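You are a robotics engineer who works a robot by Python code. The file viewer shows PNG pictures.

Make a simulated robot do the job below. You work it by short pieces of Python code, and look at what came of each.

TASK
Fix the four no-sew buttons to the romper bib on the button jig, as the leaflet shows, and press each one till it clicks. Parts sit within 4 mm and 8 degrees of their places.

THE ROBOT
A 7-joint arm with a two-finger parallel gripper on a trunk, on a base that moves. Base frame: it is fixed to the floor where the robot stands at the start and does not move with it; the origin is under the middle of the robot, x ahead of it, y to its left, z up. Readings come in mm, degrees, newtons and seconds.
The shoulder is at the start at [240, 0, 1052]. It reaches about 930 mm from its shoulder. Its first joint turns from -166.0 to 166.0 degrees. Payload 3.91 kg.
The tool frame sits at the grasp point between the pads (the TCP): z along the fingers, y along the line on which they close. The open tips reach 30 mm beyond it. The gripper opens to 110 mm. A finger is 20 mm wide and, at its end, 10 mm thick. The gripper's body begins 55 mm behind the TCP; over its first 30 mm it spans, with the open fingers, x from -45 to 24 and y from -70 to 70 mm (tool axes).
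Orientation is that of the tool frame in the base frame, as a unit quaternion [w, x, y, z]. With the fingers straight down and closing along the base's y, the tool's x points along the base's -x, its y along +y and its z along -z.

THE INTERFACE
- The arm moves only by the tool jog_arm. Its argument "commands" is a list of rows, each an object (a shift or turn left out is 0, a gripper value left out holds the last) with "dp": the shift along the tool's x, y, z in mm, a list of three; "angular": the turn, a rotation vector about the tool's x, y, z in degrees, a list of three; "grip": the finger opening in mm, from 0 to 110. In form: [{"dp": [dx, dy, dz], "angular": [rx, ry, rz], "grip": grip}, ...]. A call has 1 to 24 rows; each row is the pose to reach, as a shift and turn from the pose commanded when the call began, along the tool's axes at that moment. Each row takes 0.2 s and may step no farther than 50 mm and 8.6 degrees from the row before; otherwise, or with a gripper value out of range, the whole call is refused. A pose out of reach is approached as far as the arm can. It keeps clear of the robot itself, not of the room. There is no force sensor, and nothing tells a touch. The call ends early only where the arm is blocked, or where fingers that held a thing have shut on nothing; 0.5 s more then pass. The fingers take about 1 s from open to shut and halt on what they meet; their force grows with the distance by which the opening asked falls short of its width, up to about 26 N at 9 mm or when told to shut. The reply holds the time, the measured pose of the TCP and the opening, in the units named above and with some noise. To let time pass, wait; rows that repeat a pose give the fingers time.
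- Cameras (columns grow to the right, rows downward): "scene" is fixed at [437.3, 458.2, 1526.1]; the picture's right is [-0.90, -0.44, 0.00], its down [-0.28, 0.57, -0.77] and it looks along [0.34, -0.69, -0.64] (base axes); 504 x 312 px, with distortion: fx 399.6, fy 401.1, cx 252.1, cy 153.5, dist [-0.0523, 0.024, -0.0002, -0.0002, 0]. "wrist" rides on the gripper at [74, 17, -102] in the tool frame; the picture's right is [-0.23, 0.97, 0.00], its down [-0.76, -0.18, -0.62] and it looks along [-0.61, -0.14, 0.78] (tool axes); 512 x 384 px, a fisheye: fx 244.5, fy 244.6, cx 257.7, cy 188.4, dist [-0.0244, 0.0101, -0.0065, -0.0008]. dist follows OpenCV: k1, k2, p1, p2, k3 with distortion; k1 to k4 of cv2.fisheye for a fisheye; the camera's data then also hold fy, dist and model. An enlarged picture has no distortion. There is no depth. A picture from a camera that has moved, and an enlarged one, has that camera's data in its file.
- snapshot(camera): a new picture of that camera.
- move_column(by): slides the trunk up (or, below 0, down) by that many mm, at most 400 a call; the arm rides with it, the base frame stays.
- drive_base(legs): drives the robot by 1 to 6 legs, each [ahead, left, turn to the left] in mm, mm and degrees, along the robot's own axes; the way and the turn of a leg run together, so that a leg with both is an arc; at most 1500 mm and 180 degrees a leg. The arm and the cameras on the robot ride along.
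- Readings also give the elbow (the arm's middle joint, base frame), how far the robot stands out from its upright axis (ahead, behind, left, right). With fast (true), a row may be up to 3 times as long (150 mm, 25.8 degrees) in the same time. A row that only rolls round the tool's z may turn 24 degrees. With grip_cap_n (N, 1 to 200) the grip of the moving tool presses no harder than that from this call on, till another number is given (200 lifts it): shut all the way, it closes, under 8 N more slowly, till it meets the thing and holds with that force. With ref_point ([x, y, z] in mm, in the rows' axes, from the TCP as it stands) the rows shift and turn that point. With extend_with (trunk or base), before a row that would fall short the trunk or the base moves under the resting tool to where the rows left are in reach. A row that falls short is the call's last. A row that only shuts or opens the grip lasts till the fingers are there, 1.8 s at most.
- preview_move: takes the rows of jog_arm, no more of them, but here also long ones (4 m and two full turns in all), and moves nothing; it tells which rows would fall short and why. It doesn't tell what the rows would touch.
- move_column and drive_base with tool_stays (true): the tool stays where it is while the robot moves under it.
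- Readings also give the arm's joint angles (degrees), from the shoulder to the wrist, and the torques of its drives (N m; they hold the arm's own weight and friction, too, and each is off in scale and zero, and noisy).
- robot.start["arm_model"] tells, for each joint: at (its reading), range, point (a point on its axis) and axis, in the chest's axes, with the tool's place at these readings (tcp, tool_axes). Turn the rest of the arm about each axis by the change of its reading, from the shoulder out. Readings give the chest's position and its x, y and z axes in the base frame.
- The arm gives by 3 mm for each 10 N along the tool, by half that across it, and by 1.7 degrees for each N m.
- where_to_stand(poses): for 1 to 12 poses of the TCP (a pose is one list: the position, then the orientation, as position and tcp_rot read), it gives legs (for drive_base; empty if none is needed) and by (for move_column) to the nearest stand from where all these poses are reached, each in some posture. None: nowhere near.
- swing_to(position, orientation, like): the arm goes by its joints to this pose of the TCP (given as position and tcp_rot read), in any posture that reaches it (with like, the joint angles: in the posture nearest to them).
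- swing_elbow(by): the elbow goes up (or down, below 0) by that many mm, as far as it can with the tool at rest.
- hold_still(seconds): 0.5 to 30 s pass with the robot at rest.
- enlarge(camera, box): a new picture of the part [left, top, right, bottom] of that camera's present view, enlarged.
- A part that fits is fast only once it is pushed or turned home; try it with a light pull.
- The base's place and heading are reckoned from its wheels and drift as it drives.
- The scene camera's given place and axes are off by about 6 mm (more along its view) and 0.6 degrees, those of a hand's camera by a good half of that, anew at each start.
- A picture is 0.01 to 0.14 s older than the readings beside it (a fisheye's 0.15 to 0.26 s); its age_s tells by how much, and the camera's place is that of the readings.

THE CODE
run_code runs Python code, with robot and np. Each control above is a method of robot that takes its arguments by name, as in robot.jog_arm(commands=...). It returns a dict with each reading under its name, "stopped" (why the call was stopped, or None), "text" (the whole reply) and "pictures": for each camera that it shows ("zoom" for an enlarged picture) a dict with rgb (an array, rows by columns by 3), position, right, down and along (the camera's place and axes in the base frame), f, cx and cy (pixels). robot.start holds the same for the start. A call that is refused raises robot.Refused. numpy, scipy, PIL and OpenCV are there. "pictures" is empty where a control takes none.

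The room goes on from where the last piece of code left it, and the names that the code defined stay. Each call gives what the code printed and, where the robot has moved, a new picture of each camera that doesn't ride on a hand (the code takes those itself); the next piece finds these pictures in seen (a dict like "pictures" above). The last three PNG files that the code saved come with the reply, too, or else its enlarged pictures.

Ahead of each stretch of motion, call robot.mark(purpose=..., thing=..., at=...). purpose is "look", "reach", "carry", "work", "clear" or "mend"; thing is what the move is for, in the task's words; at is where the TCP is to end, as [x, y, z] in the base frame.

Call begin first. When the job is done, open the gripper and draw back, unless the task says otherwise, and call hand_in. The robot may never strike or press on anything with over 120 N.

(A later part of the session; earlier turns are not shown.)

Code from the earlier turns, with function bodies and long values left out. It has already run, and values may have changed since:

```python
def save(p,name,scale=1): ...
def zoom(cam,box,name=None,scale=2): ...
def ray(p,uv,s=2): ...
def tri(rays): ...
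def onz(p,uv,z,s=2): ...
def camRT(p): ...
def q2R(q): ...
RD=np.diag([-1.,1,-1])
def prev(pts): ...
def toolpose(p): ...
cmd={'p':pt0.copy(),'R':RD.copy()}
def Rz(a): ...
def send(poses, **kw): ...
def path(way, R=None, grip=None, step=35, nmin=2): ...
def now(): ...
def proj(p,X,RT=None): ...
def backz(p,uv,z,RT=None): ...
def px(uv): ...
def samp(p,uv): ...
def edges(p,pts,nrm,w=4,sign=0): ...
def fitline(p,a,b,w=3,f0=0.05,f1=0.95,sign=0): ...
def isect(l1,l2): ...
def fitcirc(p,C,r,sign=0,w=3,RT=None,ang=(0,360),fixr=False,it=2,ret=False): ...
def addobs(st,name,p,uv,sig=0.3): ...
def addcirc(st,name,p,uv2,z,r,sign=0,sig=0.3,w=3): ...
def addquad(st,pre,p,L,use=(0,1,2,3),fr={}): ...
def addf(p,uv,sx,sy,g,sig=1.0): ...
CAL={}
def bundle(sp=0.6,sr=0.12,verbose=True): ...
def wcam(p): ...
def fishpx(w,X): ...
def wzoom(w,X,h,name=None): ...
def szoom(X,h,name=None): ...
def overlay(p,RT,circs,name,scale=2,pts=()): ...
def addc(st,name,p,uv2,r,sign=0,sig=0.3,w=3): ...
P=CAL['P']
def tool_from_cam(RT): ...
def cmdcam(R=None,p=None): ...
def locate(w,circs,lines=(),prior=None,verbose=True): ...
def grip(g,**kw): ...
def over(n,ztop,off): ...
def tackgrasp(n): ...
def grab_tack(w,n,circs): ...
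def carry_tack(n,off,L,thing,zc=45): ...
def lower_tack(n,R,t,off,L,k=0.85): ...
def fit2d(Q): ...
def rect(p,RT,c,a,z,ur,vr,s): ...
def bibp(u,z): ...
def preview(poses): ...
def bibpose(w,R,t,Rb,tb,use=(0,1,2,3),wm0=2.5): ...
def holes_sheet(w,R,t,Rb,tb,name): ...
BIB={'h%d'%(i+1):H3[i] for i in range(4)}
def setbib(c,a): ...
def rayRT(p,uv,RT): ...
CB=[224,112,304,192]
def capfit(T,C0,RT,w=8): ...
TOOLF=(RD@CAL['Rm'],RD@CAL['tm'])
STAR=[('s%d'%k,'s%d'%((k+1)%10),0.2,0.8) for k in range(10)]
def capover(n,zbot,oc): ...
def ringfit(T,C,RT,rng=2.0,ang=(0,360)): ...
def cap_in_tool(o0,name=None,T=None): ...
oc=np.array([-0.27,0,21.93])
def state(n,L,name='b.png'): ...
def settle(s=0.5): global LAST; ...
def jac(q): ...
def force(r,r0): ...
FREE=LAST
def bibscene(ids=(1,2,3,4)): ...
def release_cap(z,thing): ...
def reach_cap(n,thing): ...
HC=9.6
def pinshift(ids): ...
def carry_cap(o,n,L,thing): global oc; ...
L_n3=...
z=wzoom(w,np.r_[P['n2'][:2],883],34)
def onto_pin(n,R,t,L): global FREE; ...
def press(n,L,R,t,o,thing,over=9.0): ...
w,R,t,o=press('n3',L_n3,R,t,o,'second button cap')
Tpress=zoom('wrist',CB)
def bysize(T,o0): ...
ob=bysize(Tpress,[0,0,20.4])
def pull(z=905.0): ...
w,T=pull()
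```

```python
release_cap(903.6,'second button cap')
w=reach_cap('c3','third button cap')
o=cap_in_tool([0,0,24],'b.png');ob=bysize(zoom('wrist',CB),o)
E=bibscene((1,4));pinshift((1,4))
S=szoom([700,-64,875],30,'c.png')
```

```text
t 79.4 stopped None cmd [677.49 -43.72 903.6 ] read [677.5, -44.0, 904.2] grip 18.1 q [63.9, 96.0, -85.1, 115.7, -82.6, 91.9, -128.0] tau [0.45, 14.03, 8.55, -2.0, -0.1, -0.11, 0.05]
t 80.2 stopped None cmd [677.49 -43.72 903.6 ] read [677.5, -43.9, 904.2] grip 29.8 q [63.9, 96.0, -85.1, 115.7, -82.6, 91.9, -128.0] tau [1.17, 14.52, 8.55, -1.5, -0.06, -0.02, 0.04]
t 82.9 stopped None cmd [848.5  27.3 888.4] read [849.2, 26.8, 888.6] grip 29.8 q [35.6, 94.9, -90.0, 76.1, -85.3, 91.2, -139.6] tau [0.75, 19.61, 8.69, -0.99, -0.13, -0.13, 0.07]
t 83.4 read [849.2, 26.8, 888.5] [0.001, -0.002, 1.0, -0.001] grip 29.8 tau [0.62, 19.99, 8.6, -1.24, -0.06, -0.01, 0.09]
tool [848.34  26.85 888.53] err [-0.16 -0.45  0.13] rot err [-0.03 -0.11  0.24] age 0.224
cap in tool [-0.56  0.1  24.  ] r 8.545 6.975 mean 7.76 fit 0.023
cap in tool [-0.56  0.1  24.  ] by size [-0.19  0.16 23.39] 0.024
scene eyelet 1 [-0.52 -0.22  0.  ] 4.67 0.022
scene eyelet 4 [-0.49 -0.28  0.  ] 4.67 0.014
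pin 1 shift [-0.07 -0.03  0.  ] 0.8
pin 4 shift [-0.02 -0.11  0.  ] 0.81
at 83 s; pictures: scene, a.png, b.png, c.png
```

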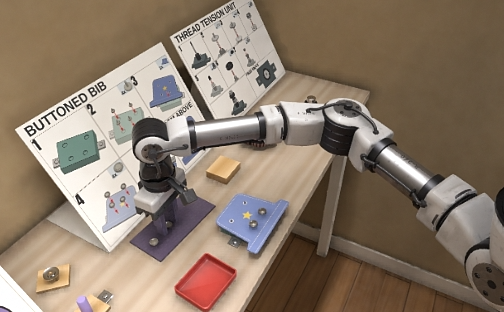

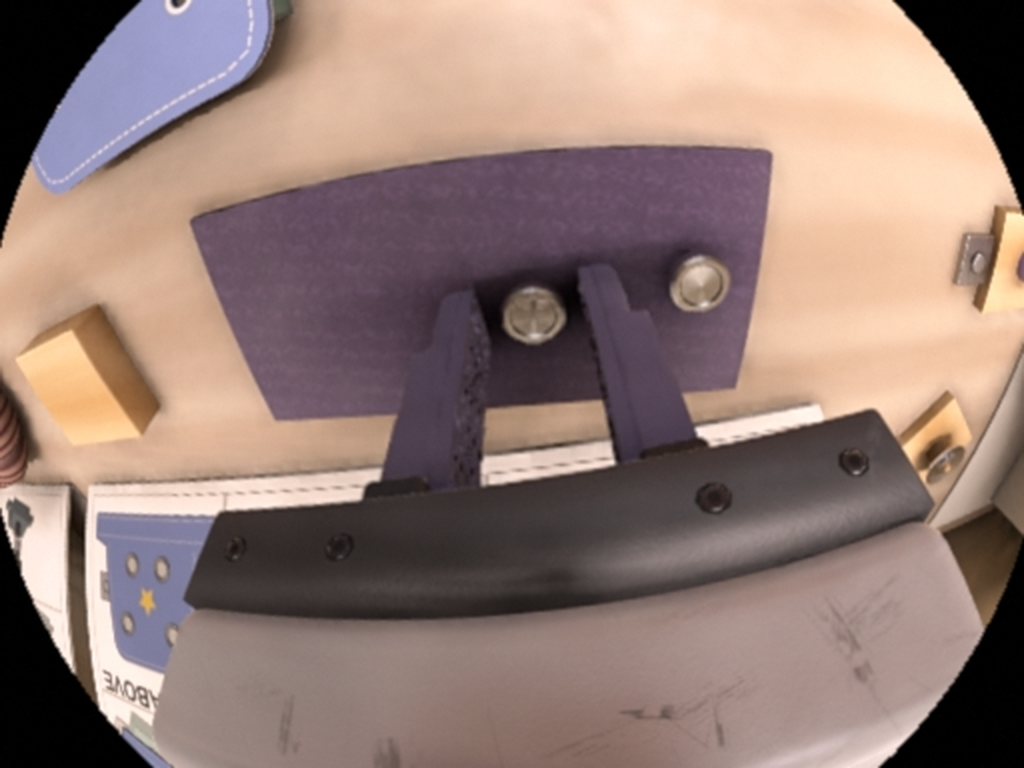

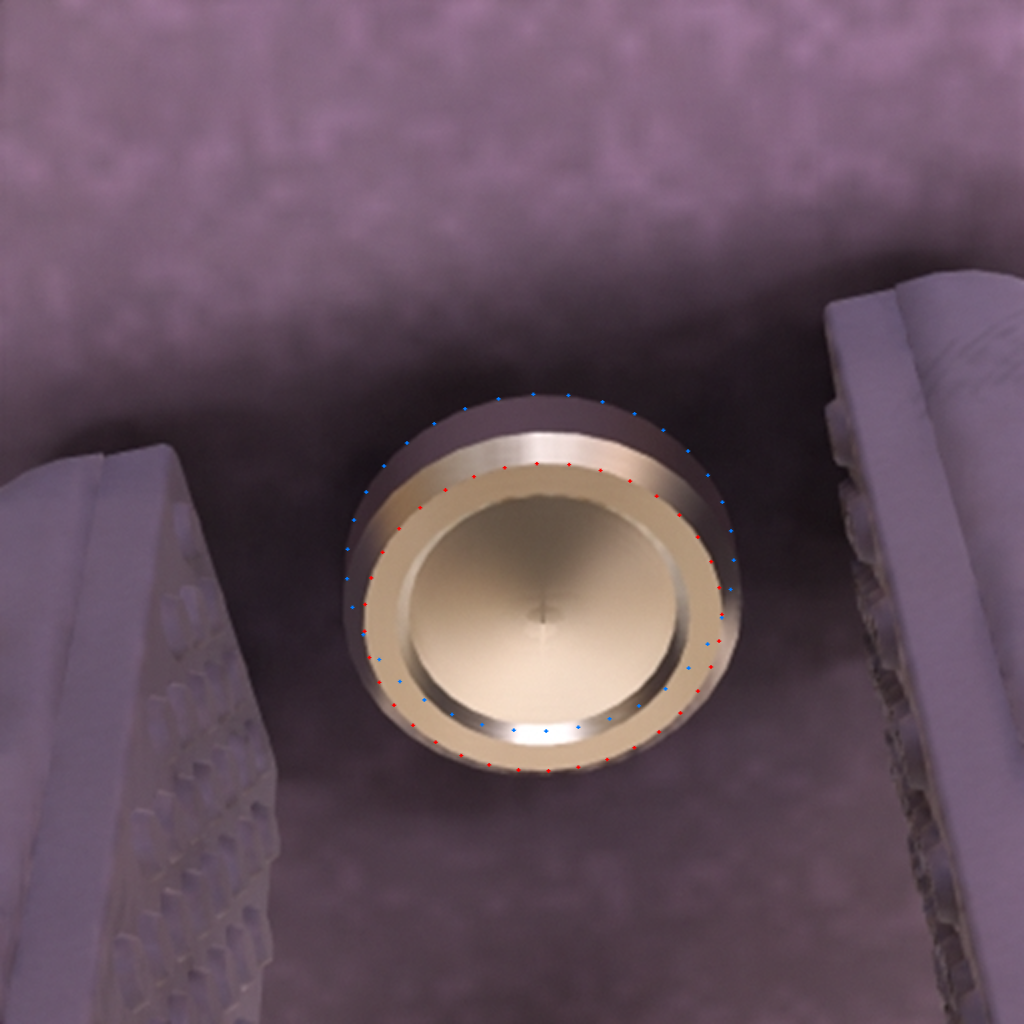

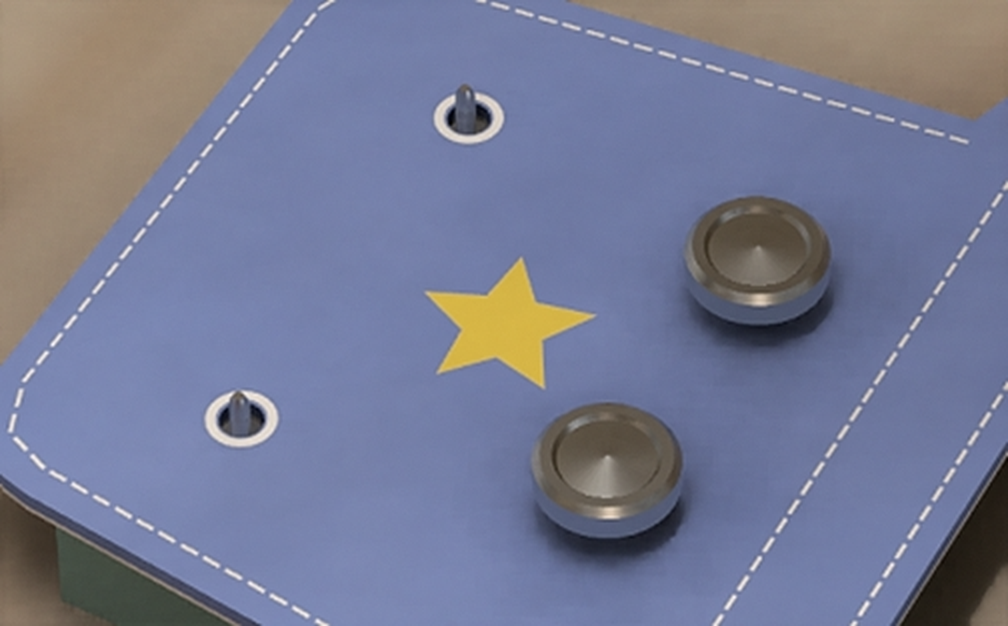

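```python
PINS={n:P[n].copy() for n in ('n1','n4')}
setbib([700.41,-64.79,873.2],-2.37);P.update(PINS);print(PINS)
L_n1=(['h4'],[('la','lb',0.05,0.45),('la','lb',0.6,0.95),('ra','rb',0.02,0.25),('ra','rb',0.3,0.55),('ra','rc',0.15,0.85)]+STAR[2:8])
R,t=carry_cap(ob,'n1',L_n1,'third button cap')
```

```text
{'n1': array([723.53, -95.69, 879.1 ]), 'n4': array([725.29, -34.94, 879.1 ])}
t 83.9 stopped None cmd [848.5  27.3 888.4] read [849.2, 26.8, 888.5] grip 17.9 q [35.6, 94.9, -90.0, 76.2, -85.3, 91.1, -139.6] tau [0.66, 19.42, 8.47, -1.13, -0.02, -0.05, 0.03]
t 86.1 stopped None cmd [723.34 -95.69 914.49] read [723.8, -94.6, 913.8] grip 17.9 q [63.8, 96.7, -85.5, 104.5, -82.5, 92.7, -139.2] tau [1.12, 15.9, 8.98, -1.53, -0.1, -0.06, 0.1]
t 86.6 read [723.8, -94.5, 914.1] [0.001, -0.002, 1.0, -0.001] grip 17.9 tau [0.92, 16.01, 9.13, -2.02, -0.03, -0.04, 0.06]
tool [725.05 -95.46 912.37] err [ 1.7   0.23 -2.12] rot err [-0.16 -0.11  0.26] age 0.249
cap in tool [-0.38 -0.02 23.39] by size [-0.14  0.02 22.99] 0.025543823349646555
res mm [('h4', [0.03, 0.05], 4.67), ('lalb', [-0.04, -0.06]), ('lalb', [-0.01, -0.0]), ('rarb', [-0.05, -0.06]), ('rarb', [-0.04, -0.06]), ('rarc', [-0.03, -0.05]), ('s2s3', [-0.03, -0.03]), ('s3s4', [-0.06, -0.05]), ('s4s5', [0.06, 0.05]), ('s5s6', [0.03, 0.02]), ('s6s7', [0.02, 0.05]), ('s7s8', [0.08, 0.1])]
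located [722.98 -95.55 913.45] minus cmd [-0.36  0.14 -1.04] rot [-0.03 -0.13  0.24]
cap bottom [723.31 -95.57 880.66] pin [723.53 -95.69 879.1 ] diff [-0.22  0.12  1.56]
at 87 s; pictures: scene, a.png, b.png
```

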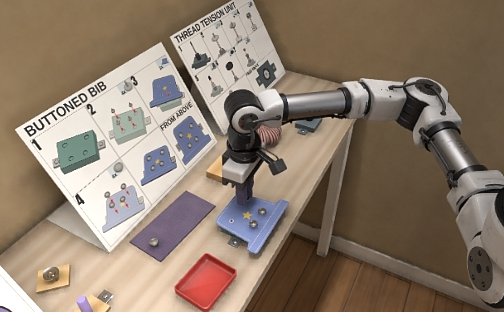

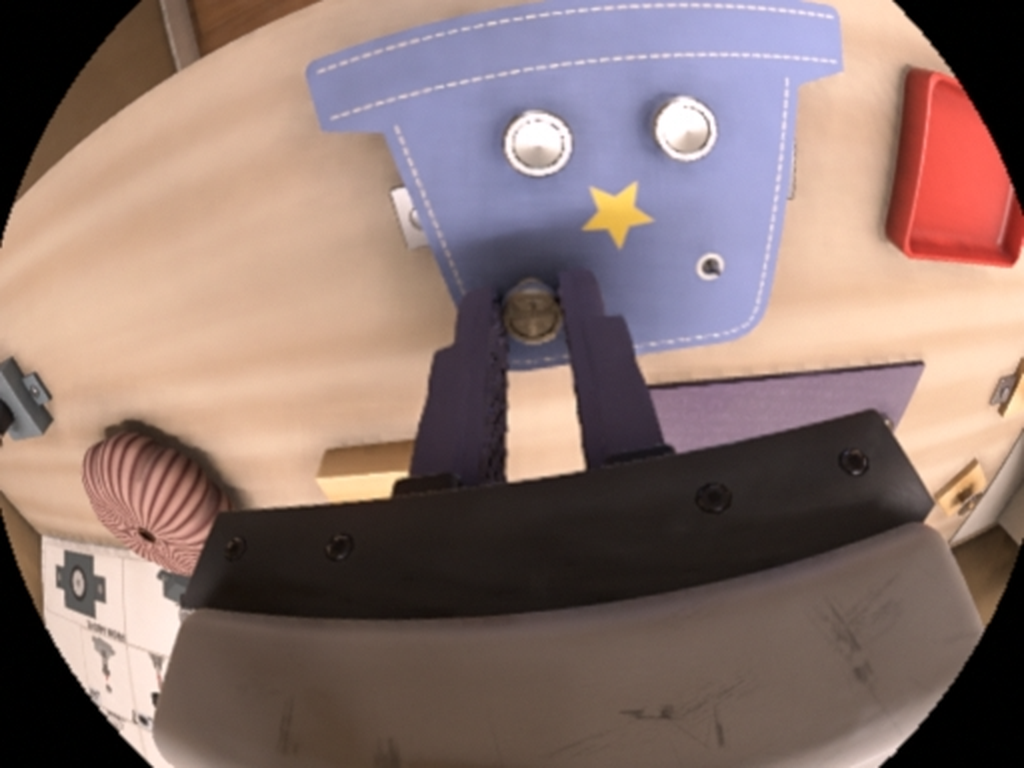

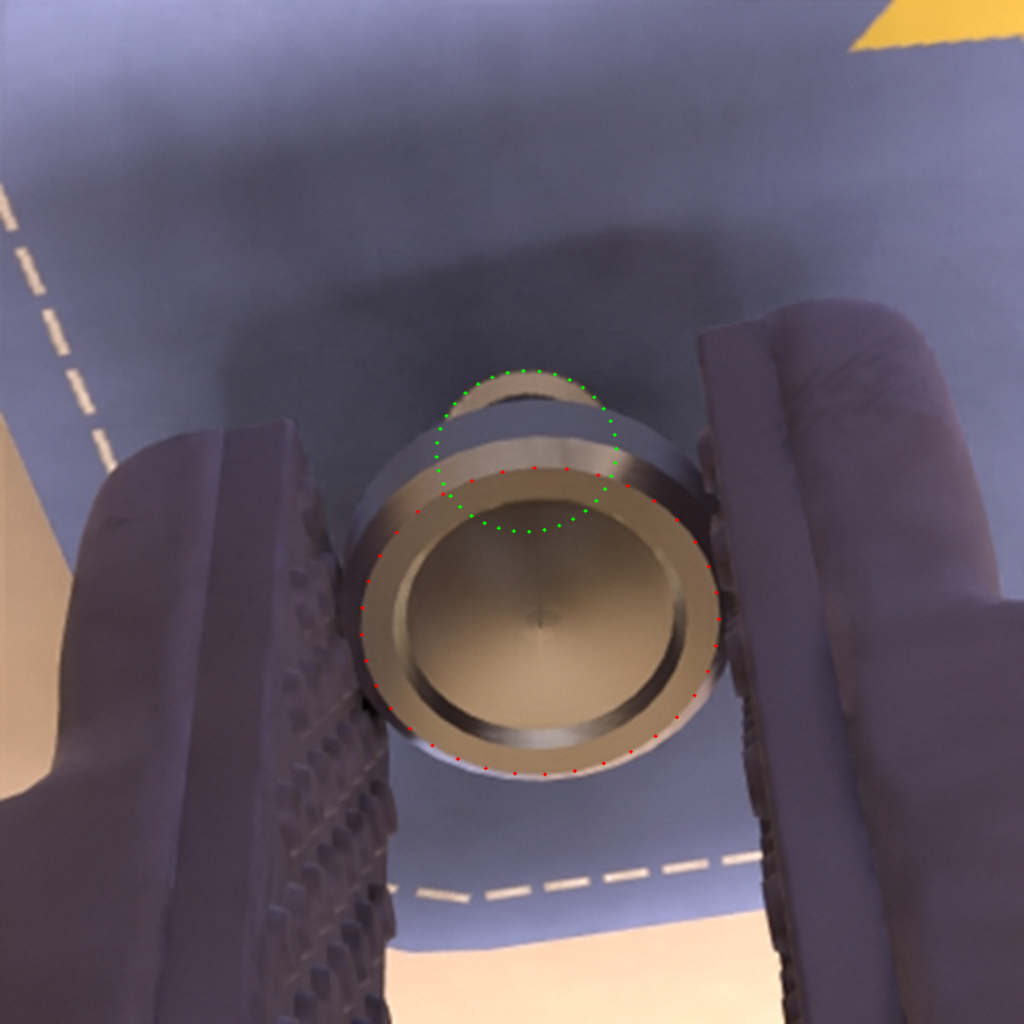

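```python
w,R,t,o=onto_pin('n1',R,t+[0.15,-0.05,0],L_n1)
assert np.abs(o-oc).max()<0.25 and (t+R@o)[2]<886.3
def press(n,L,R,t,o,thing,over=9.5):
    gap=(t+R@o)[2]-HC-873.2
    robot.mark(purpose='work',thing=thing,at=[float(v) for v in cmd['p']-[0,0,gap]])
    r=send(path([cmd['p']+[0,0,-gap-over]],step=3.2));print('force at end',force(r,FREE))
    w=settle();print('force on the hand',force(LAST,FREE))
    R,t=locate(w,*L,prior=(np.array(LAST['position'])+toolpose(w)[1])/2)
    ob=bysize(zoom('wrist',CB,'b.png'),[0,0,20.5]);print('top',t+R@ob)
    return w,R,t,ob
w,R,t,o=press('n1',L_n1,R,t,o,'third button cap')
SA=szoom([700,-70,873],42,'c.png')
```

```text
move [ 0.06 -0.06 -5.66]
t 87.7 stopped None cmd [723.4  -95.75 908.82] read [724.5, -96.9, 908.7] grip 17.9 q [63.8, 96.4, -85.9, 104.5, -82.9, 92.4, -139.1] tau [1.06, 15.61, 8.74, -1.11, -0.04, -0.1, 0.07]
t 88.2 read [724.5, -96.8, 908.8] [0.001, -0.002, 1.0, -0.001] grip 17.9 tau [0.75, 16.32, 9.18, -1.57, -0.05, -0.04, 0.07]
tool [723.06 -96.3  908.28] err [-0.34 -0.55 -0.54] rot err [-0.04 -0.07  0.22] age 0.253
res mm [('h4', [0.04, 0.04], 4.67), ('lalb', [0.02, -0.01]), ('lalb', [-0.02, -0.02]), ('rarb', [-0.03, -0.03]), ('rarb', [-0.01, -0.03]), ('rarc', [-0.01, -0.03]), ('s2s3', [0.0, -0.0]), ('s3s4', [-0.01, -0.01]), ('s4s5', [0.0, 0.01]), ('s5s6', [0.01, 0.01]), ('s6s7', [0.01, 0.05]), ('s7s8', [0.08, 0.09])]
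located [723.13 -95.64 908.86] minus cmd [-0.27  0.11  0.03] rot [ 0.01 -0.1   0.24]
cap in tool [-0.26 -0.   23.19] r 8.51 6.95 mean 7.73 fit 0.029
cap top [723.43 -95.63 885.67] bottom above bib 2.8691448881504584 xy to pin [-0.1   0.06]
t 89.6 stopped None cmd [723.4  -95.75 896.46] read [723.2, -96.2, 902.8] grip 18.0 q [63.9, 95.9, -86.5, 104.7, -83.6, 91.8, -139.1] tau [0.6, 11.26, 3.98, -0.93, 0.12, -0.23, 0.12]
force at end [-0.22 -0.98 14.71]
t 90.1 read [723.2, -96.2, 902.7] [0.003, -0.002, 1.0, -0.001] grip 17.6 tau [0.05, 11.57, 3.37, -0.61, 0.06, -0.28, 0.08]
tool [723.75 -96.27 904.13] err [ 0.35 -0.52  7.67] rot err [-0.06 -0.33  0.27] age 0.241
force on the hand [-0.51 -1.14 15.47]
res mm [('h4', [0.0, 0.05], 4.67), ('lalb', [-0.01, -0.02]), ('lalb', [-0.02, -0.03]), ('rarb', [-0.05, -0.04]), ('rarb', [-0.03, -0.03]), ('rarc', [0.0, -0.0]), ('s2s3', [-0.02, -0.01]), ('s3s4', [-0.01, -0.01]), ('s4s5', [0.03, 0.03]), ('s5s6', [-0.0, -0.0]), ('s6s7', [0.01, 0.03]), ('s7s8', [0.07, 0.08])]
located [723.25 -95.5  903.07] minus cmd [-0.15  0.25  6.61] rot [ 0.04 -0.37  0.18]
cap in tool [-0.22  0.   20.5 ] by size [-0.28 -0.01 20.6 ] 0.041
top [723.67 -95.49 882.47]
at 90 s; pictures: scene, b.png, c.png
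```

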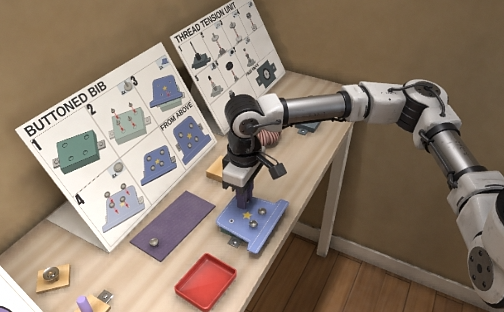

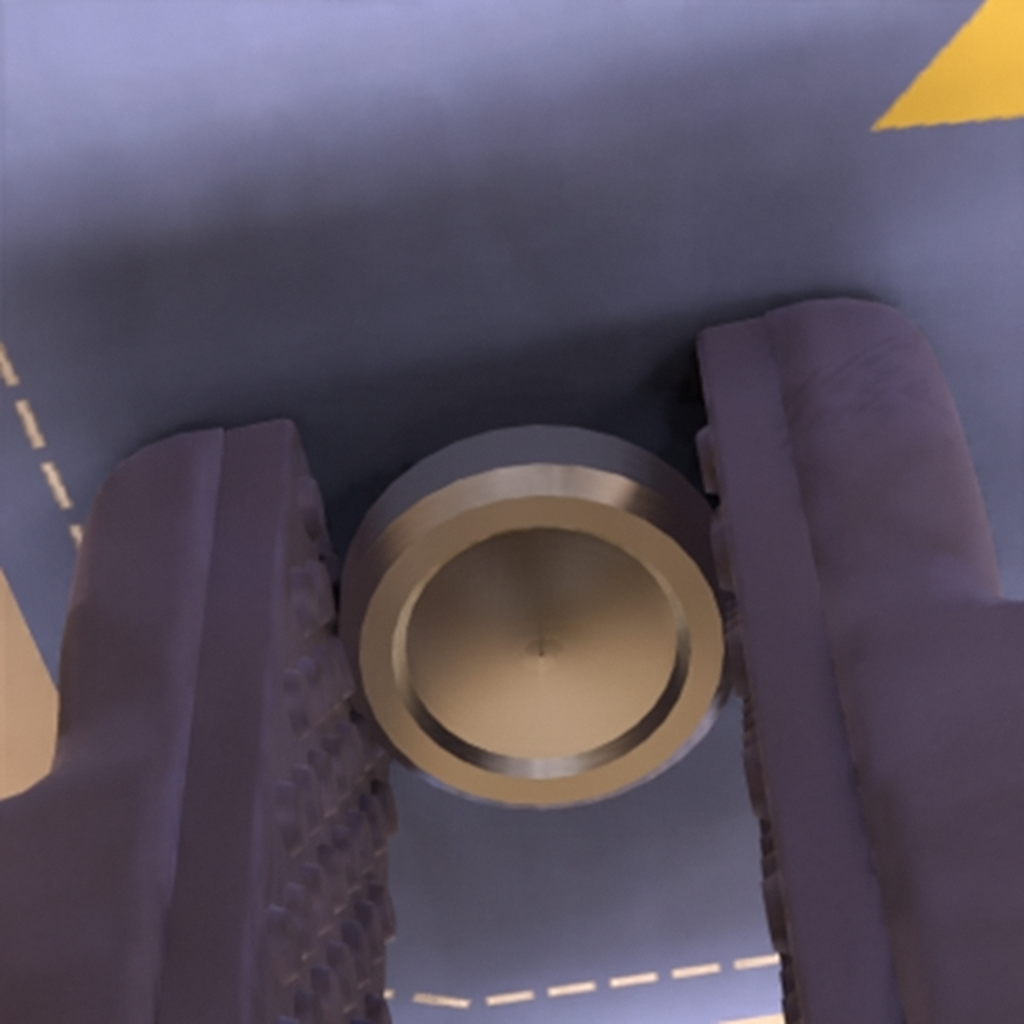

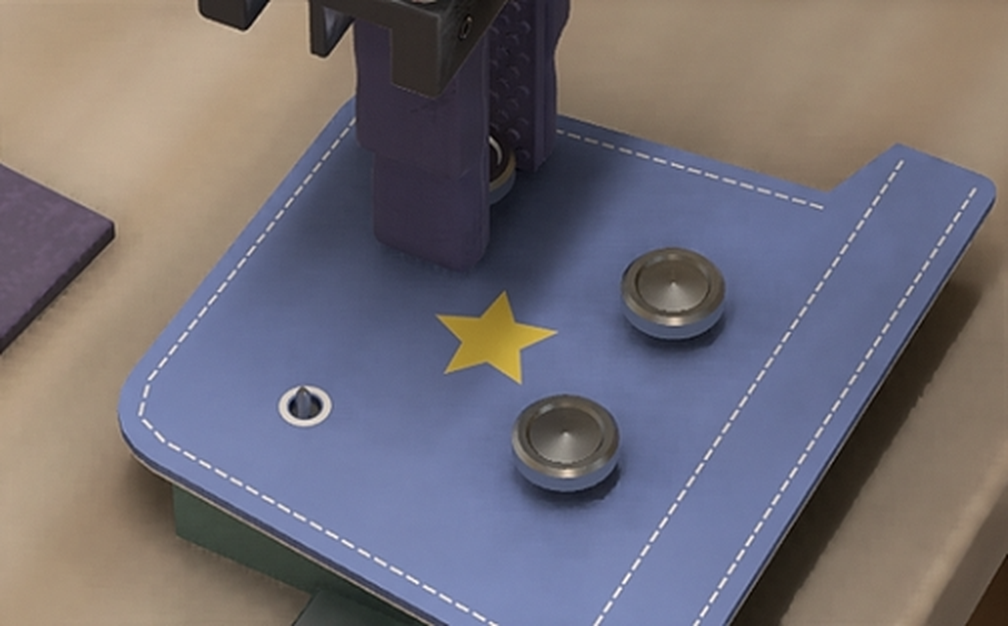

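```python
w,T=pull(904.9)
SB=szoom([700,-70,873],42,'c.png')
E=bibscene((4,))
```

```text
t 90.9 stopped None cmd [723.4  -95.75 904.9 ] read [724.5, -96.4, 903.8] grip 17.6 q [63.8, 96.1, -86.3, 104.6, -83.3, 92.0, -139.1] tau [0.95, 16.15, 9.22, -1.51, 0.06, 0.06, 0.11]
t 91.5 read [724.5, -96.4, 904.2] [0.001, -0.002, 1.0, -0.001] grip 17.6 tau [0.67, 15.91, 8.79, -1.56, -0.06, -0.1, 0.05]
tool [724.64 -95.26 904.31] err [ 1.24  0.5  -0.59] rot err [ 0.04 -0.11  0.22] age 0.228
force on the hand [-0.24 -0.14  1.22]
cap in tool [-0.14  0.01 20.4 ] by size [-0.15  0.01 20.42] 0.027
scene eyelet 4 [ 0.22 -1.07  0.  ] 4.69 0.029
at 92 s; pictures: scene, b.png, c.png
```

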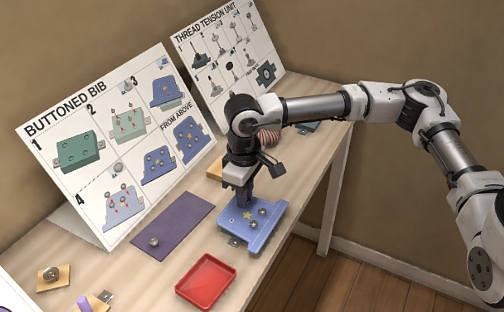

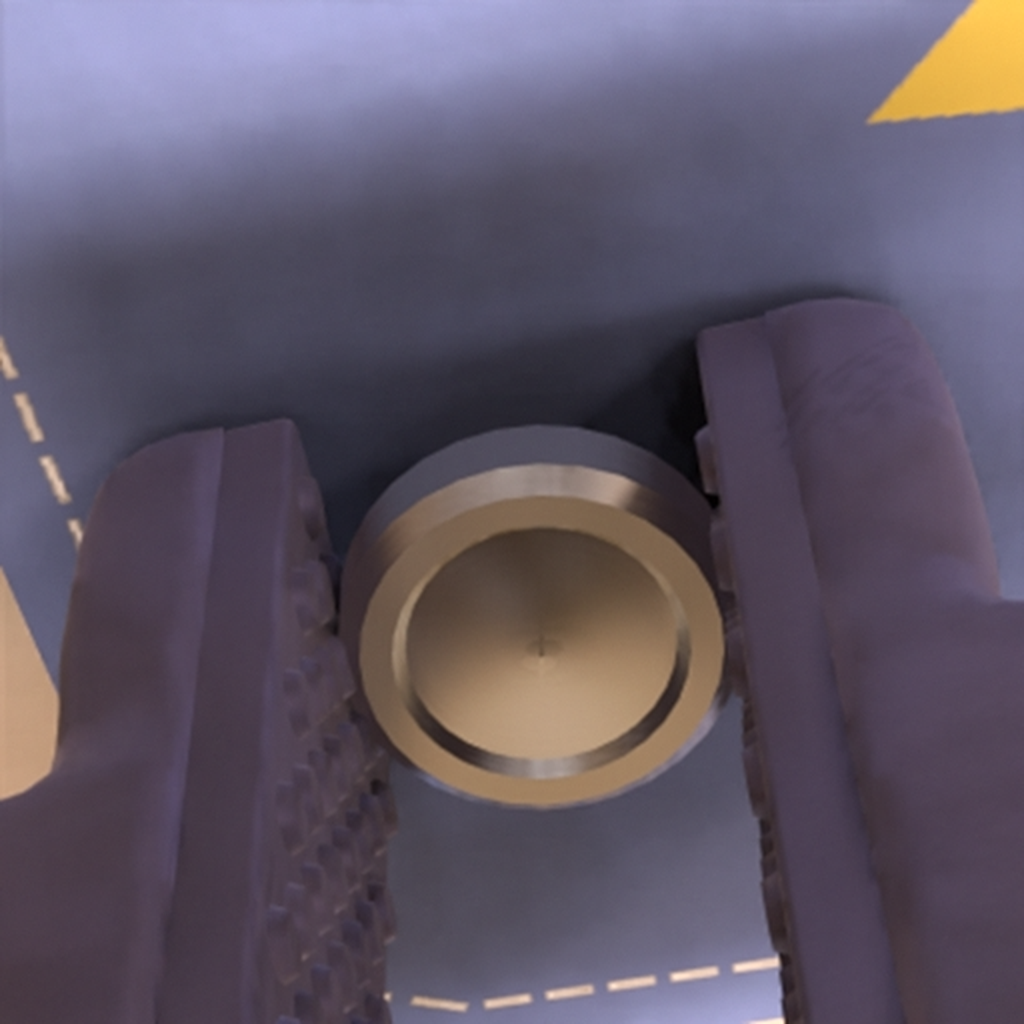

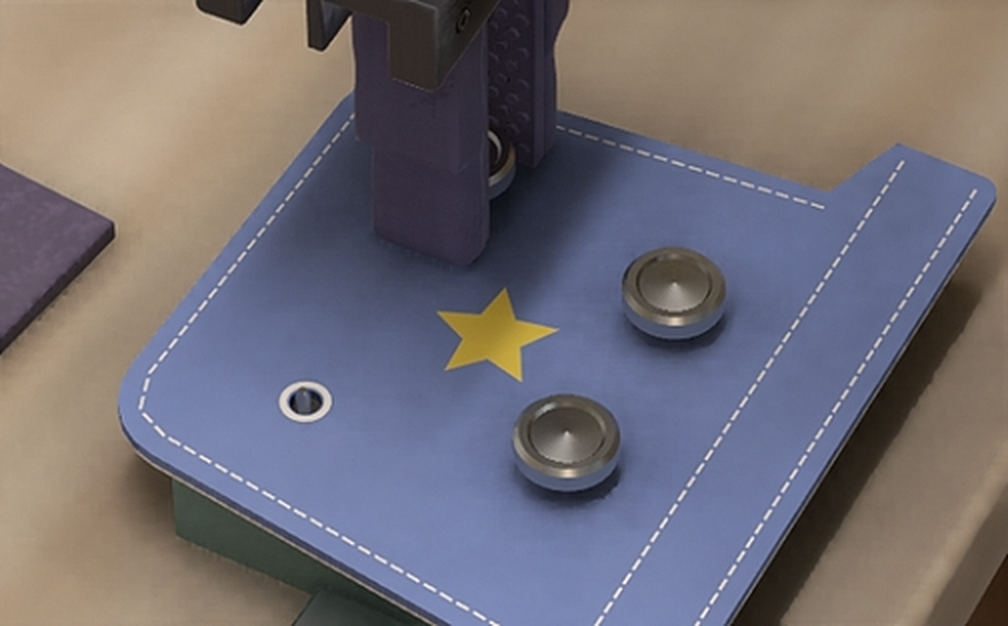

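```python
release_cap(903.7,'third button cap')
w=reach_cap('c4','fourth button cap')
o=cap_in_tool([0,0,23.6],'b.png');ob=bysize(zoom('wrist',CB),o)
E=bibscene((4,));pinshift((4,))
S=szoom([700,-64,875],30,'c.png')
RS=CAL['c']['s'];uv=proj(S,np.array([P['s%d'%k] for k in range(10)]),RS);ls=[fitline(S,uv[k],uv[(k+1)%10],3,0.2,0.8) for k in range(10)]
print('star shift',np.mean([backz(S,isect(ls[k-1],ls[k]),873.2,RS)-P['s%d'%k] for k in range(10)],0))
```

```text
t 92.1 stopped None cmd [723.4  -95.75 903.7 ] read [723.5, -95.2, 903.5] grip 17.6 q [63.8, 96.0, -86.4, 104.6, -83.3, 92.0, -139.1] tau [0.84, 15.66, 9.11, -1.36, -0.12, -0.13, 0.03]
t 92.9 stopped None cmd [723.4  -95.75 903.7 ] read [723.5, -95.1, 903.5] grip 30.0 q [63.8, 96.0, -86.4, 104.6, -83.3, 92.0, -139.1] tau [0.58, 16.0, 8.91, -1.49, -0.07, -0.04, 0.06]
t 95.7 stopped None cmd [847.8  78.3 888.4] read [847.2, 79.2, 888.4] grip 30.0 q [30.2, 95.5, -90.8, 75.0, -84.6, 90.7, -135.4] tau [0.72, 19.18, 8.6, -1.41, -0.05, -0.1, 0.04]
t 96.2 read [847.2, 79.3, 888.6] [0.001, -0.002, 1.0, -0.001] grip 30.0 tau [1.0, 19.57, 8.38, -1.32, 0.01, -0.05, 0.04]
tool [846.63  78.18 888.46] err [-1.17 -0.12  0.06] rot err [-0.11 -0.04  0.3 ] age 0.24
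cap in tool [-0.13 -0.49 23.6 ] r 8.489 6.959 mean 7.724 fit 0.024
cap in tool [-0.13 -0.49 23.6 ] by size [-0.11 -0.49 23.57] 0.024
scene eyelet 4 [-0.26 -0.1   0.  ] 4.67 0.019
pin 4 shift [-0.04 -0.07  0.  ] 0.8
star shift [-0.08 -0.07  0.  ]
at 96 s; pictures: scene, a.png, b.png, c.png
```

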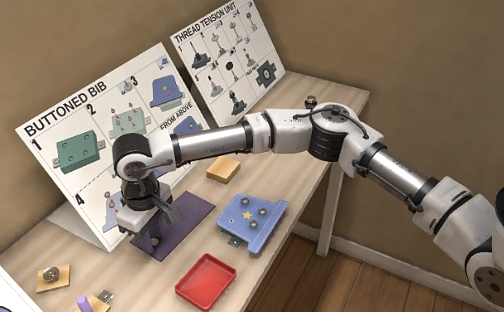

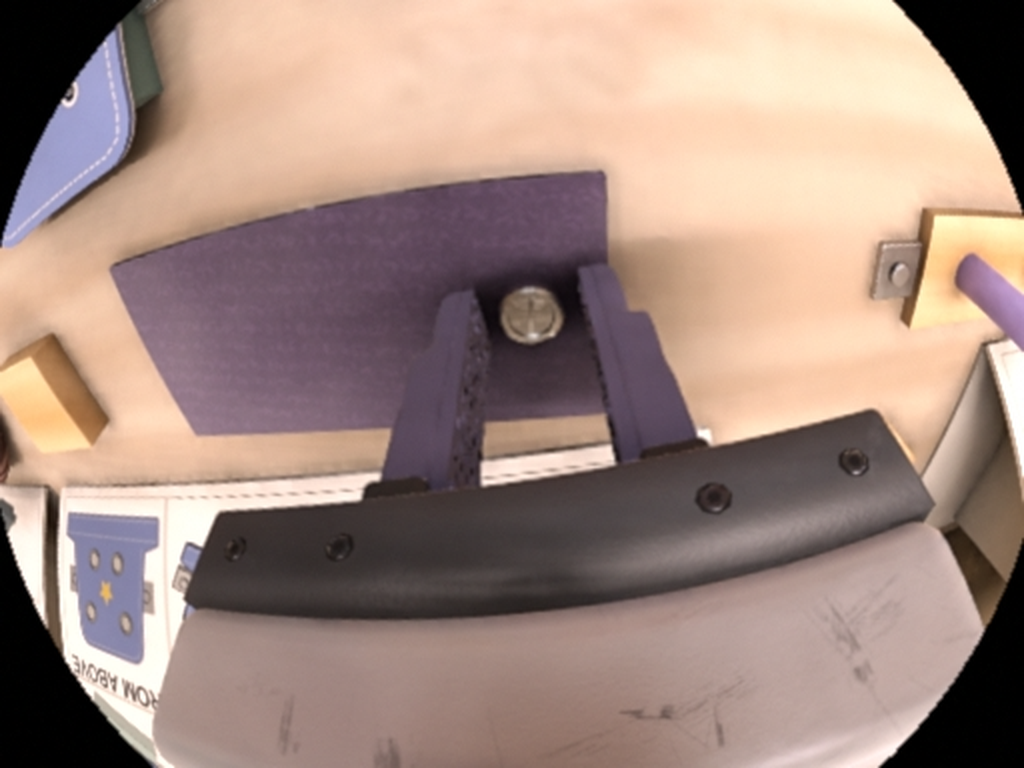

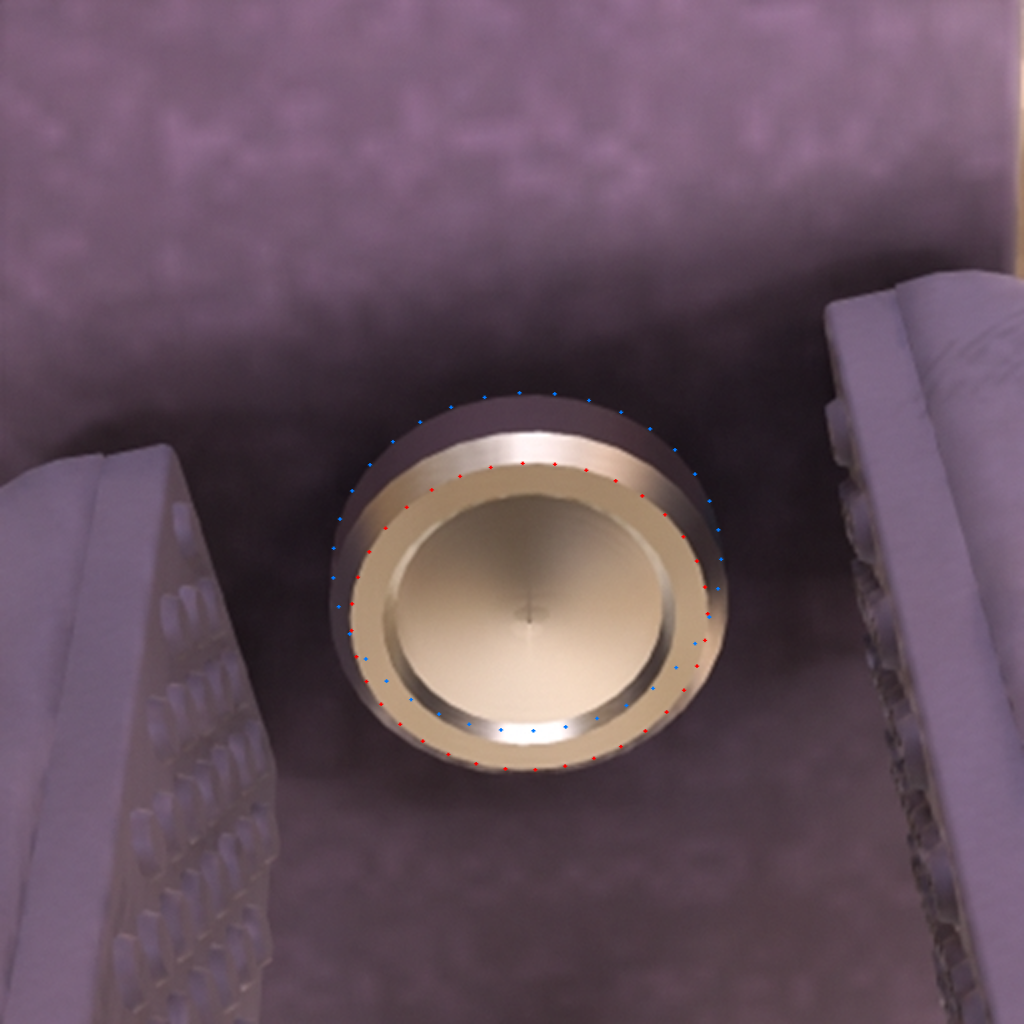

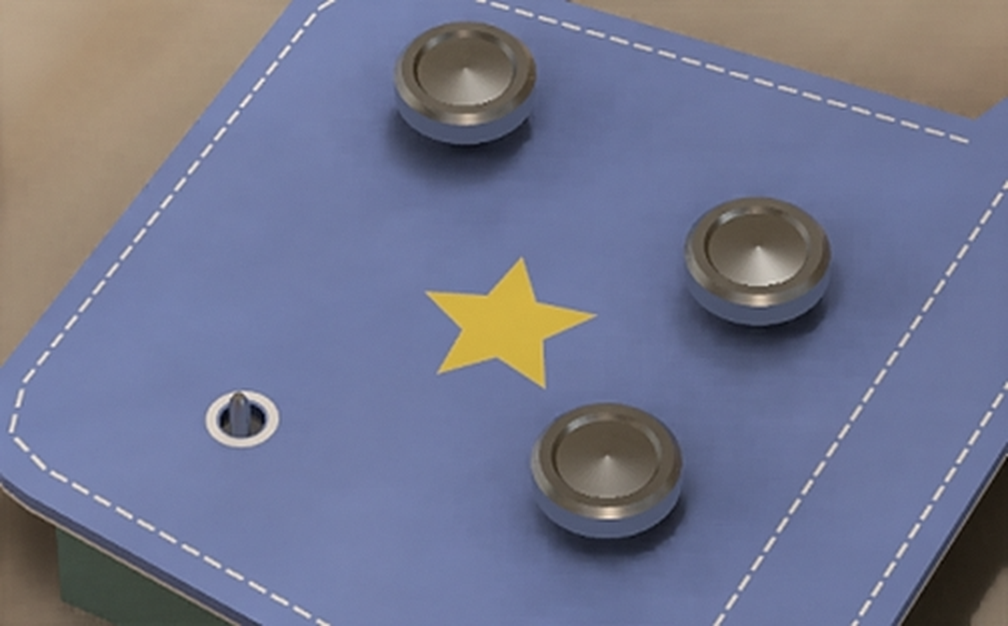

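```python
setbib([700.36,-64.8,873.2],-2.35);P.update(PINS)
L_n4=([],[('la','lb',0.03,0.3),('la','lb',0.35,0.65),('ra','rb',0.05,0.45),('ra','rb',0.5,0.75),('ra','rc',0.15,0.85),('la','lc',0.15,0.85),('ua','ub',0.05,0.4)]+STAR[2:8])
R,t=carry_cap(ob,'n4',L_n4,'fourth button cap')
```

```text
t 97.0 stopped None cmd [847.8  78.3 888.4] read [847.2, 79.3, 888.6] grip 17.7 q [30.2, 95.5, -90.8, 75.0, -84.6, 90.7, -135.4] tau [1.02, 19.74, 8.74, -1.41, -0.06, -0.04, 0.09]
t 99.0 stopped None cmd [725.18 -34.94 914.67] read [724.4, -34.3, 915.4] grip 17.7 q [57.5, 96.8, -85.4, 105.9, -82.3, 92.6, -131.3] tau [0.94, 15.41, 8.99, -1.85, 0.01, -0.13, 0.12]
t 99.5 read [724.5, -34.1, 915.6] [0.001, -0.002, 1.0, -0.001] grip 17.7 tau [0.47, 16.23, 9.01, -1.97, -0.02, -0.07, 0.04]
tool [725.73 -34.19 915.23] err [0.55 0.75 0.56] rot err [-0.05 -0.1   0.23] age 0.249
cap in tool [-0.59 -0.04 23.57] by size [-0.21  0.03 22.94] 0.026030238275297712
res mm [('lalb', [0.01, 0.01]), ('lalb', [0.02, 0.04]), ('rarb', [-0.0, -0.01]), ('rarb', [-0.01, -0.01]), ('rarc', [0.02, -0.0]), ('lalc', [0.04, 0.03]), ('uaub', [0.05, 0.05]), ('s2s3', [0.04, 0.04]), ('s3s4', [0.02, 0.02]), ('s4s5', [0.03, 0.03]), ('s5s6', [0.01, 0.01]), ('s6s7', [-0.01, 0.01]), ('s7s8', [0.01, 0.02])]
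located [724.4  -34.2  914.05] minus cmd [-0.77  0.75 -0.62] rot [-0.05 -0.14  0.18]
cap bottom [724.88 -34.23 881.2 ] pin [725.29 -34.94 879.1 ] diff [-0.41  0.72  2.1 ]
at 100 s; pictures: scene, a.png, b.png
```

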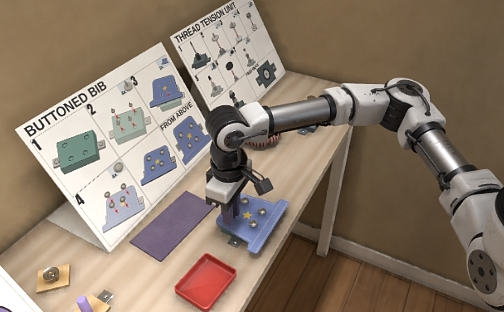

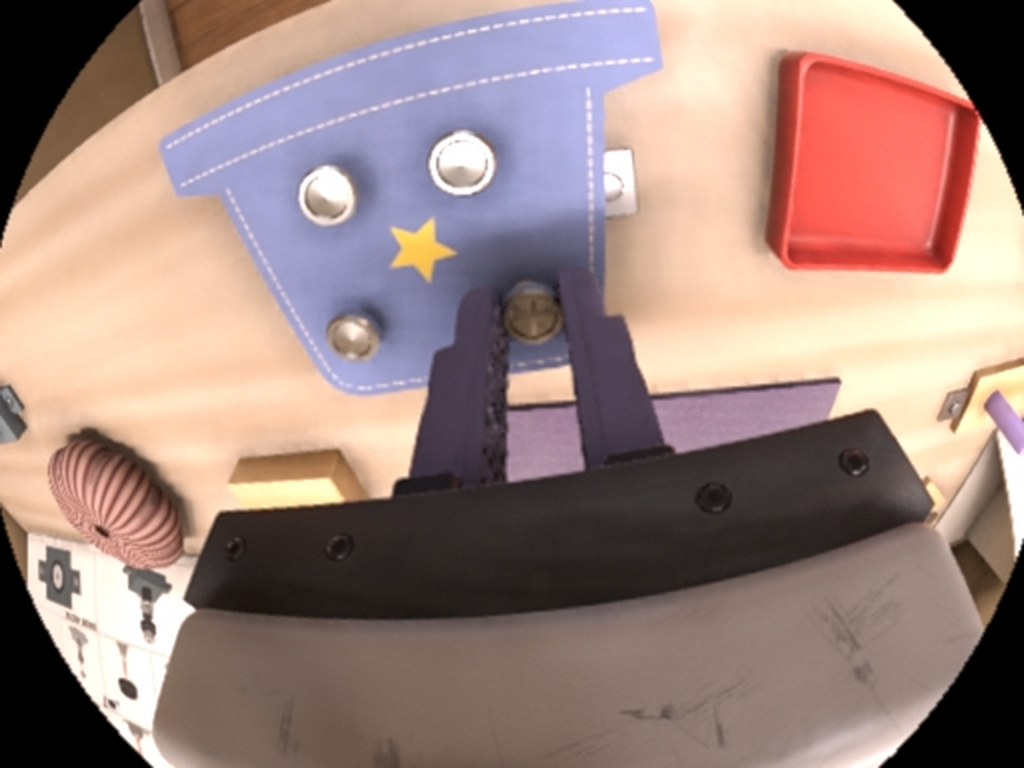

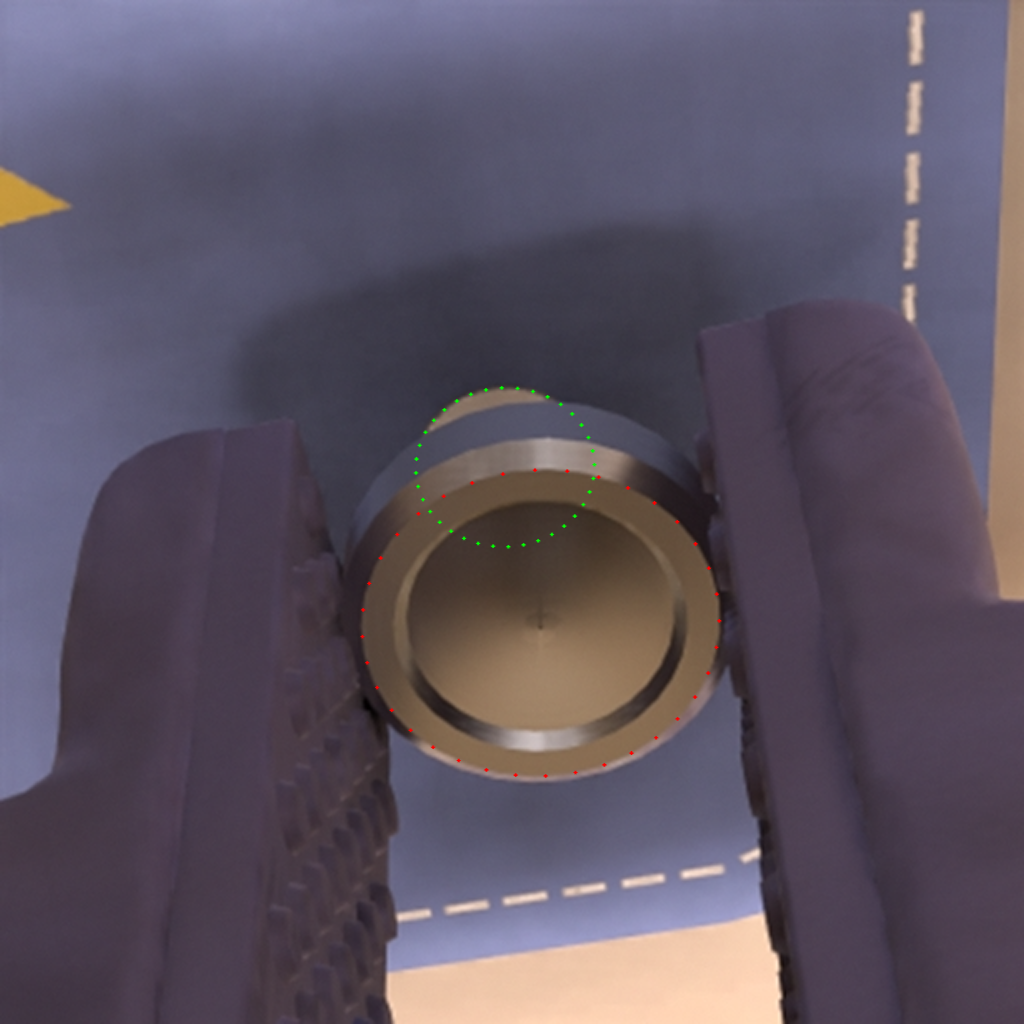

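```python
w,R,t,o=onto_pin('n4',R,t+[-0.1,0.2,0],L_n4)
assert np.abs(o-oc).max()<0.25 and (t+R@o)[2]<886.3
w,R,t,o=press('n4',L_n4,R,t,o,'fourth button cap')
SA=szoom([705,-50,873],42,'c.png')
```

```text
move [ 0.43 -0.78 -6.2 ]
t 100.7 stopped None cmd [725.61 -35.72 908.47] read [725.9, -36.5, 909.0] grip 17.7 q [57.5, 96.4, -86.0, 105.8, -82.9, 92.1, -131.5] tau [1.22, 15.6, 8.96, -1.22, -0.13, -0.08, 0.08]
t 101.2 read [725.9, -36.5, 909.0] [0.001, -0.002, 1.0, -0.001] grip 17.7 tau [0.85, 15.85, 8.99, -1.54, -0.01, -0.03, 0.02]
tool [725.15 -35.69 908.84] err [-0.46  0.03  0.37] rot err [-0.06 -0.11  0.26] age 0.253
res mm [('lalb', [0.01, 0.01]), ('lalb', [0.03, 0.03]), ('rarb', [-0.01, -0.03]), ('rarb', [-0.01, -0.02]), ('rarc', [-0.02, -0.04]), ('lalc', [0.04, 0.02]), ('uaub', [0.11, 0.12]), ('s2s3', [0.04, 0.03]), ('s3s4', [0.02, -0.0]), ('s4s5', [0.07, 0.06]), ('s5s6', [0.05, 0.05]), ('s6s7', [-0.01, -0.0]), ('s7s8', [0.0, 0.02])]
located [725.39 -35.18 908.02] minus cmd [-0.22  0.54 -0.46] rot [-0.08 -0.19  0.3 ]
cap in tool [-0.42 -0.01 23.26] r 8.518 6.939 mean 7.728 fit 0.033
cap top [725.89 -35.22 884.76] bottom above bib 1.9613535996467135 xy to pin [ 0.6  -0.27]
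t 102.8 stopped None cmd [725.61 -35.72 897.01] read [726.4, -36.6, 903.0] grip 17.8 q [57.4, 96.0, -86.5, 106.0, -83.6, 91.6, -131.4] tau [-0.02, 11.09, 3.55, -1.25, 0.1, -0.32, 0.1]
force at end [-0.69 -1.29 15.07]
t 103.3 read [726.4, -36.6, 902.9] [0.002, -0.002, 1.0, 0.0] grip 17.7 tau [0.36, 11.59, 3.88, -1.11, 0.05, -0.33, 0.05]
tool [726.46 -33.75 902.59] err [0.85 1.97 5.58] rot err [ 0.01 -0.4   0.27] age 0.241
force on the hand [-0.78 -1.07 13.97]
res mm [('lalb', [-0.01, -0.01]), ('lalb', [0.01, 0.02]), ('rarb', [-0.0, -0.0]), ('rarb', [-0.01, -0.02]), ('rarc', [-0.02, -0.04]), ('lalc', [0.03, 0.02]), ('uaub', [0.06, 0.07]), ('s2s3', [0.04, 0.03]), ('s3s4', [-0.01, -0.01]), ('s4s5', [0.07, 0.08]), ('s5s6', [0.02, 0.02]), ('s6s7', [-0.02, -0.0]), ('s7s8', [-0.01, -0.0])]
located [725.5  -34.98 903.04] minus cmd [-0.1   0.75  6.03] rot [-0.01 -0.43  0.3 ]
cap in tool [-0.33  0.01 20.5 ] by size [-0.35  0.   20.52] 0.03
top [726.   -34.98 882.52]
at 103 s; pictures: scene, b.png, c.png
```

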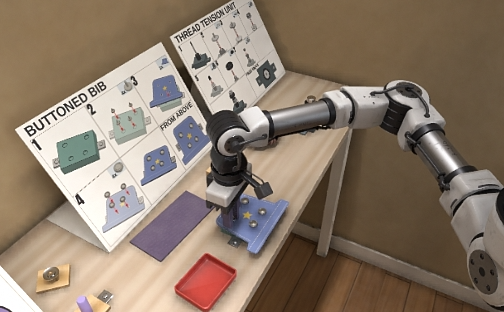

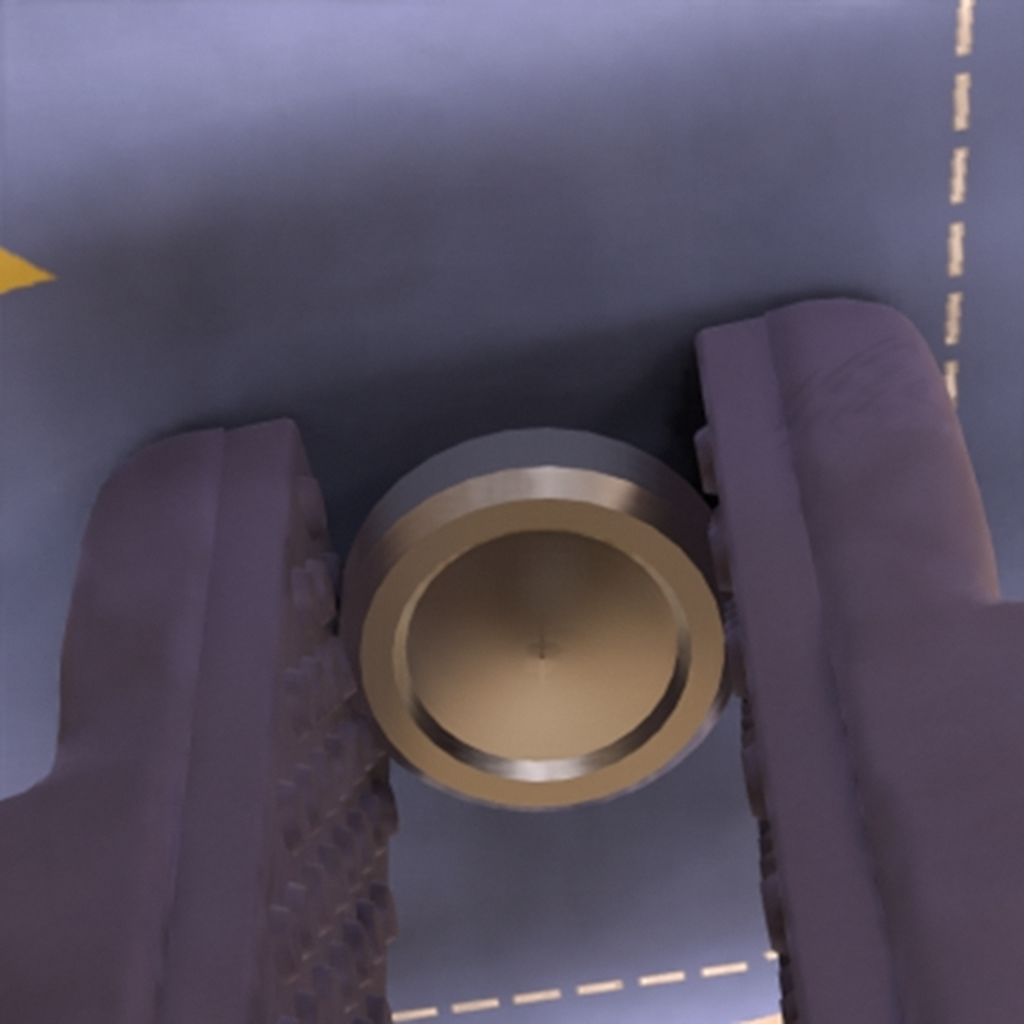

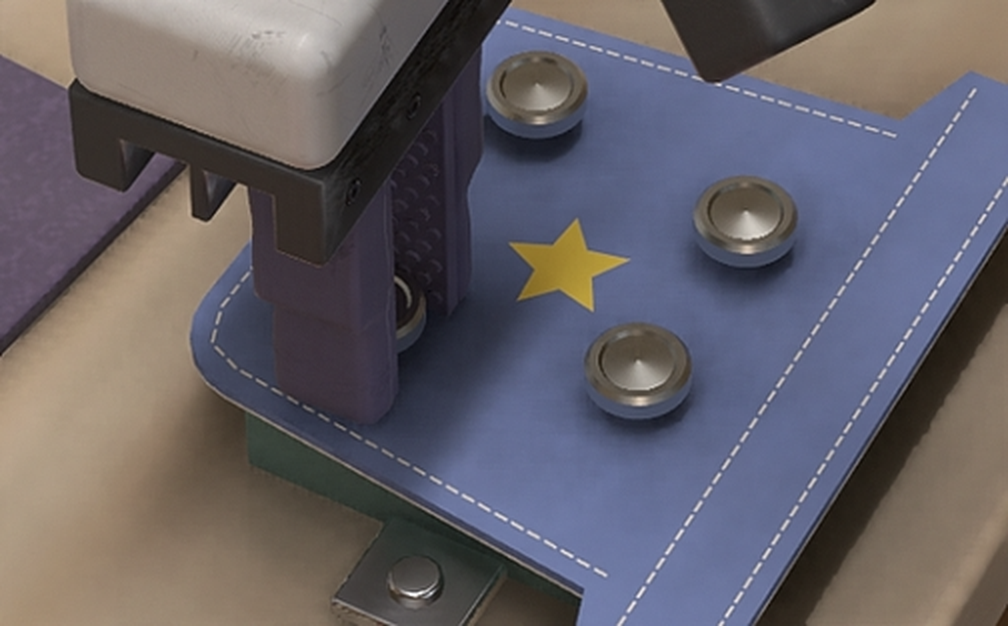

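```python
w,T=pull(905.0)
SB=szoom([705,-50,873],42,'c.png')
```

```text
t 104.1 stopped None cmd [725.61 -35.72 905.  ] read [726.1, -34.9, 906.3] grip 17.7 q [57.4, 96.2, -86.3, 105.9, -83.1, 91.9, -131.4] tau [0.91, 15.85, 9.09, -1.62, 0.05, 0.04, 0.05]
t 104.6 read [726.2, -35.0, 906.3] [0.001, -0.002, 1.0, -0.001] grip 17.7 tau [0.58, 15.62, 9.14, -1.6, -0.07, -0.07, 0.08]
tool [727.51 -34.72 906.13] err [1.9  1.01 1.13] rot err [-0.16 -0.15  0.22] age 0.228
force on the hand [-0.33 -0.13  0.16]
cap in tool [-0.3   0.02 20.4 ] by size [-0.37  0.01 20.52] 0.029
at 105 s; pictures: scene, b.png, c.png
```

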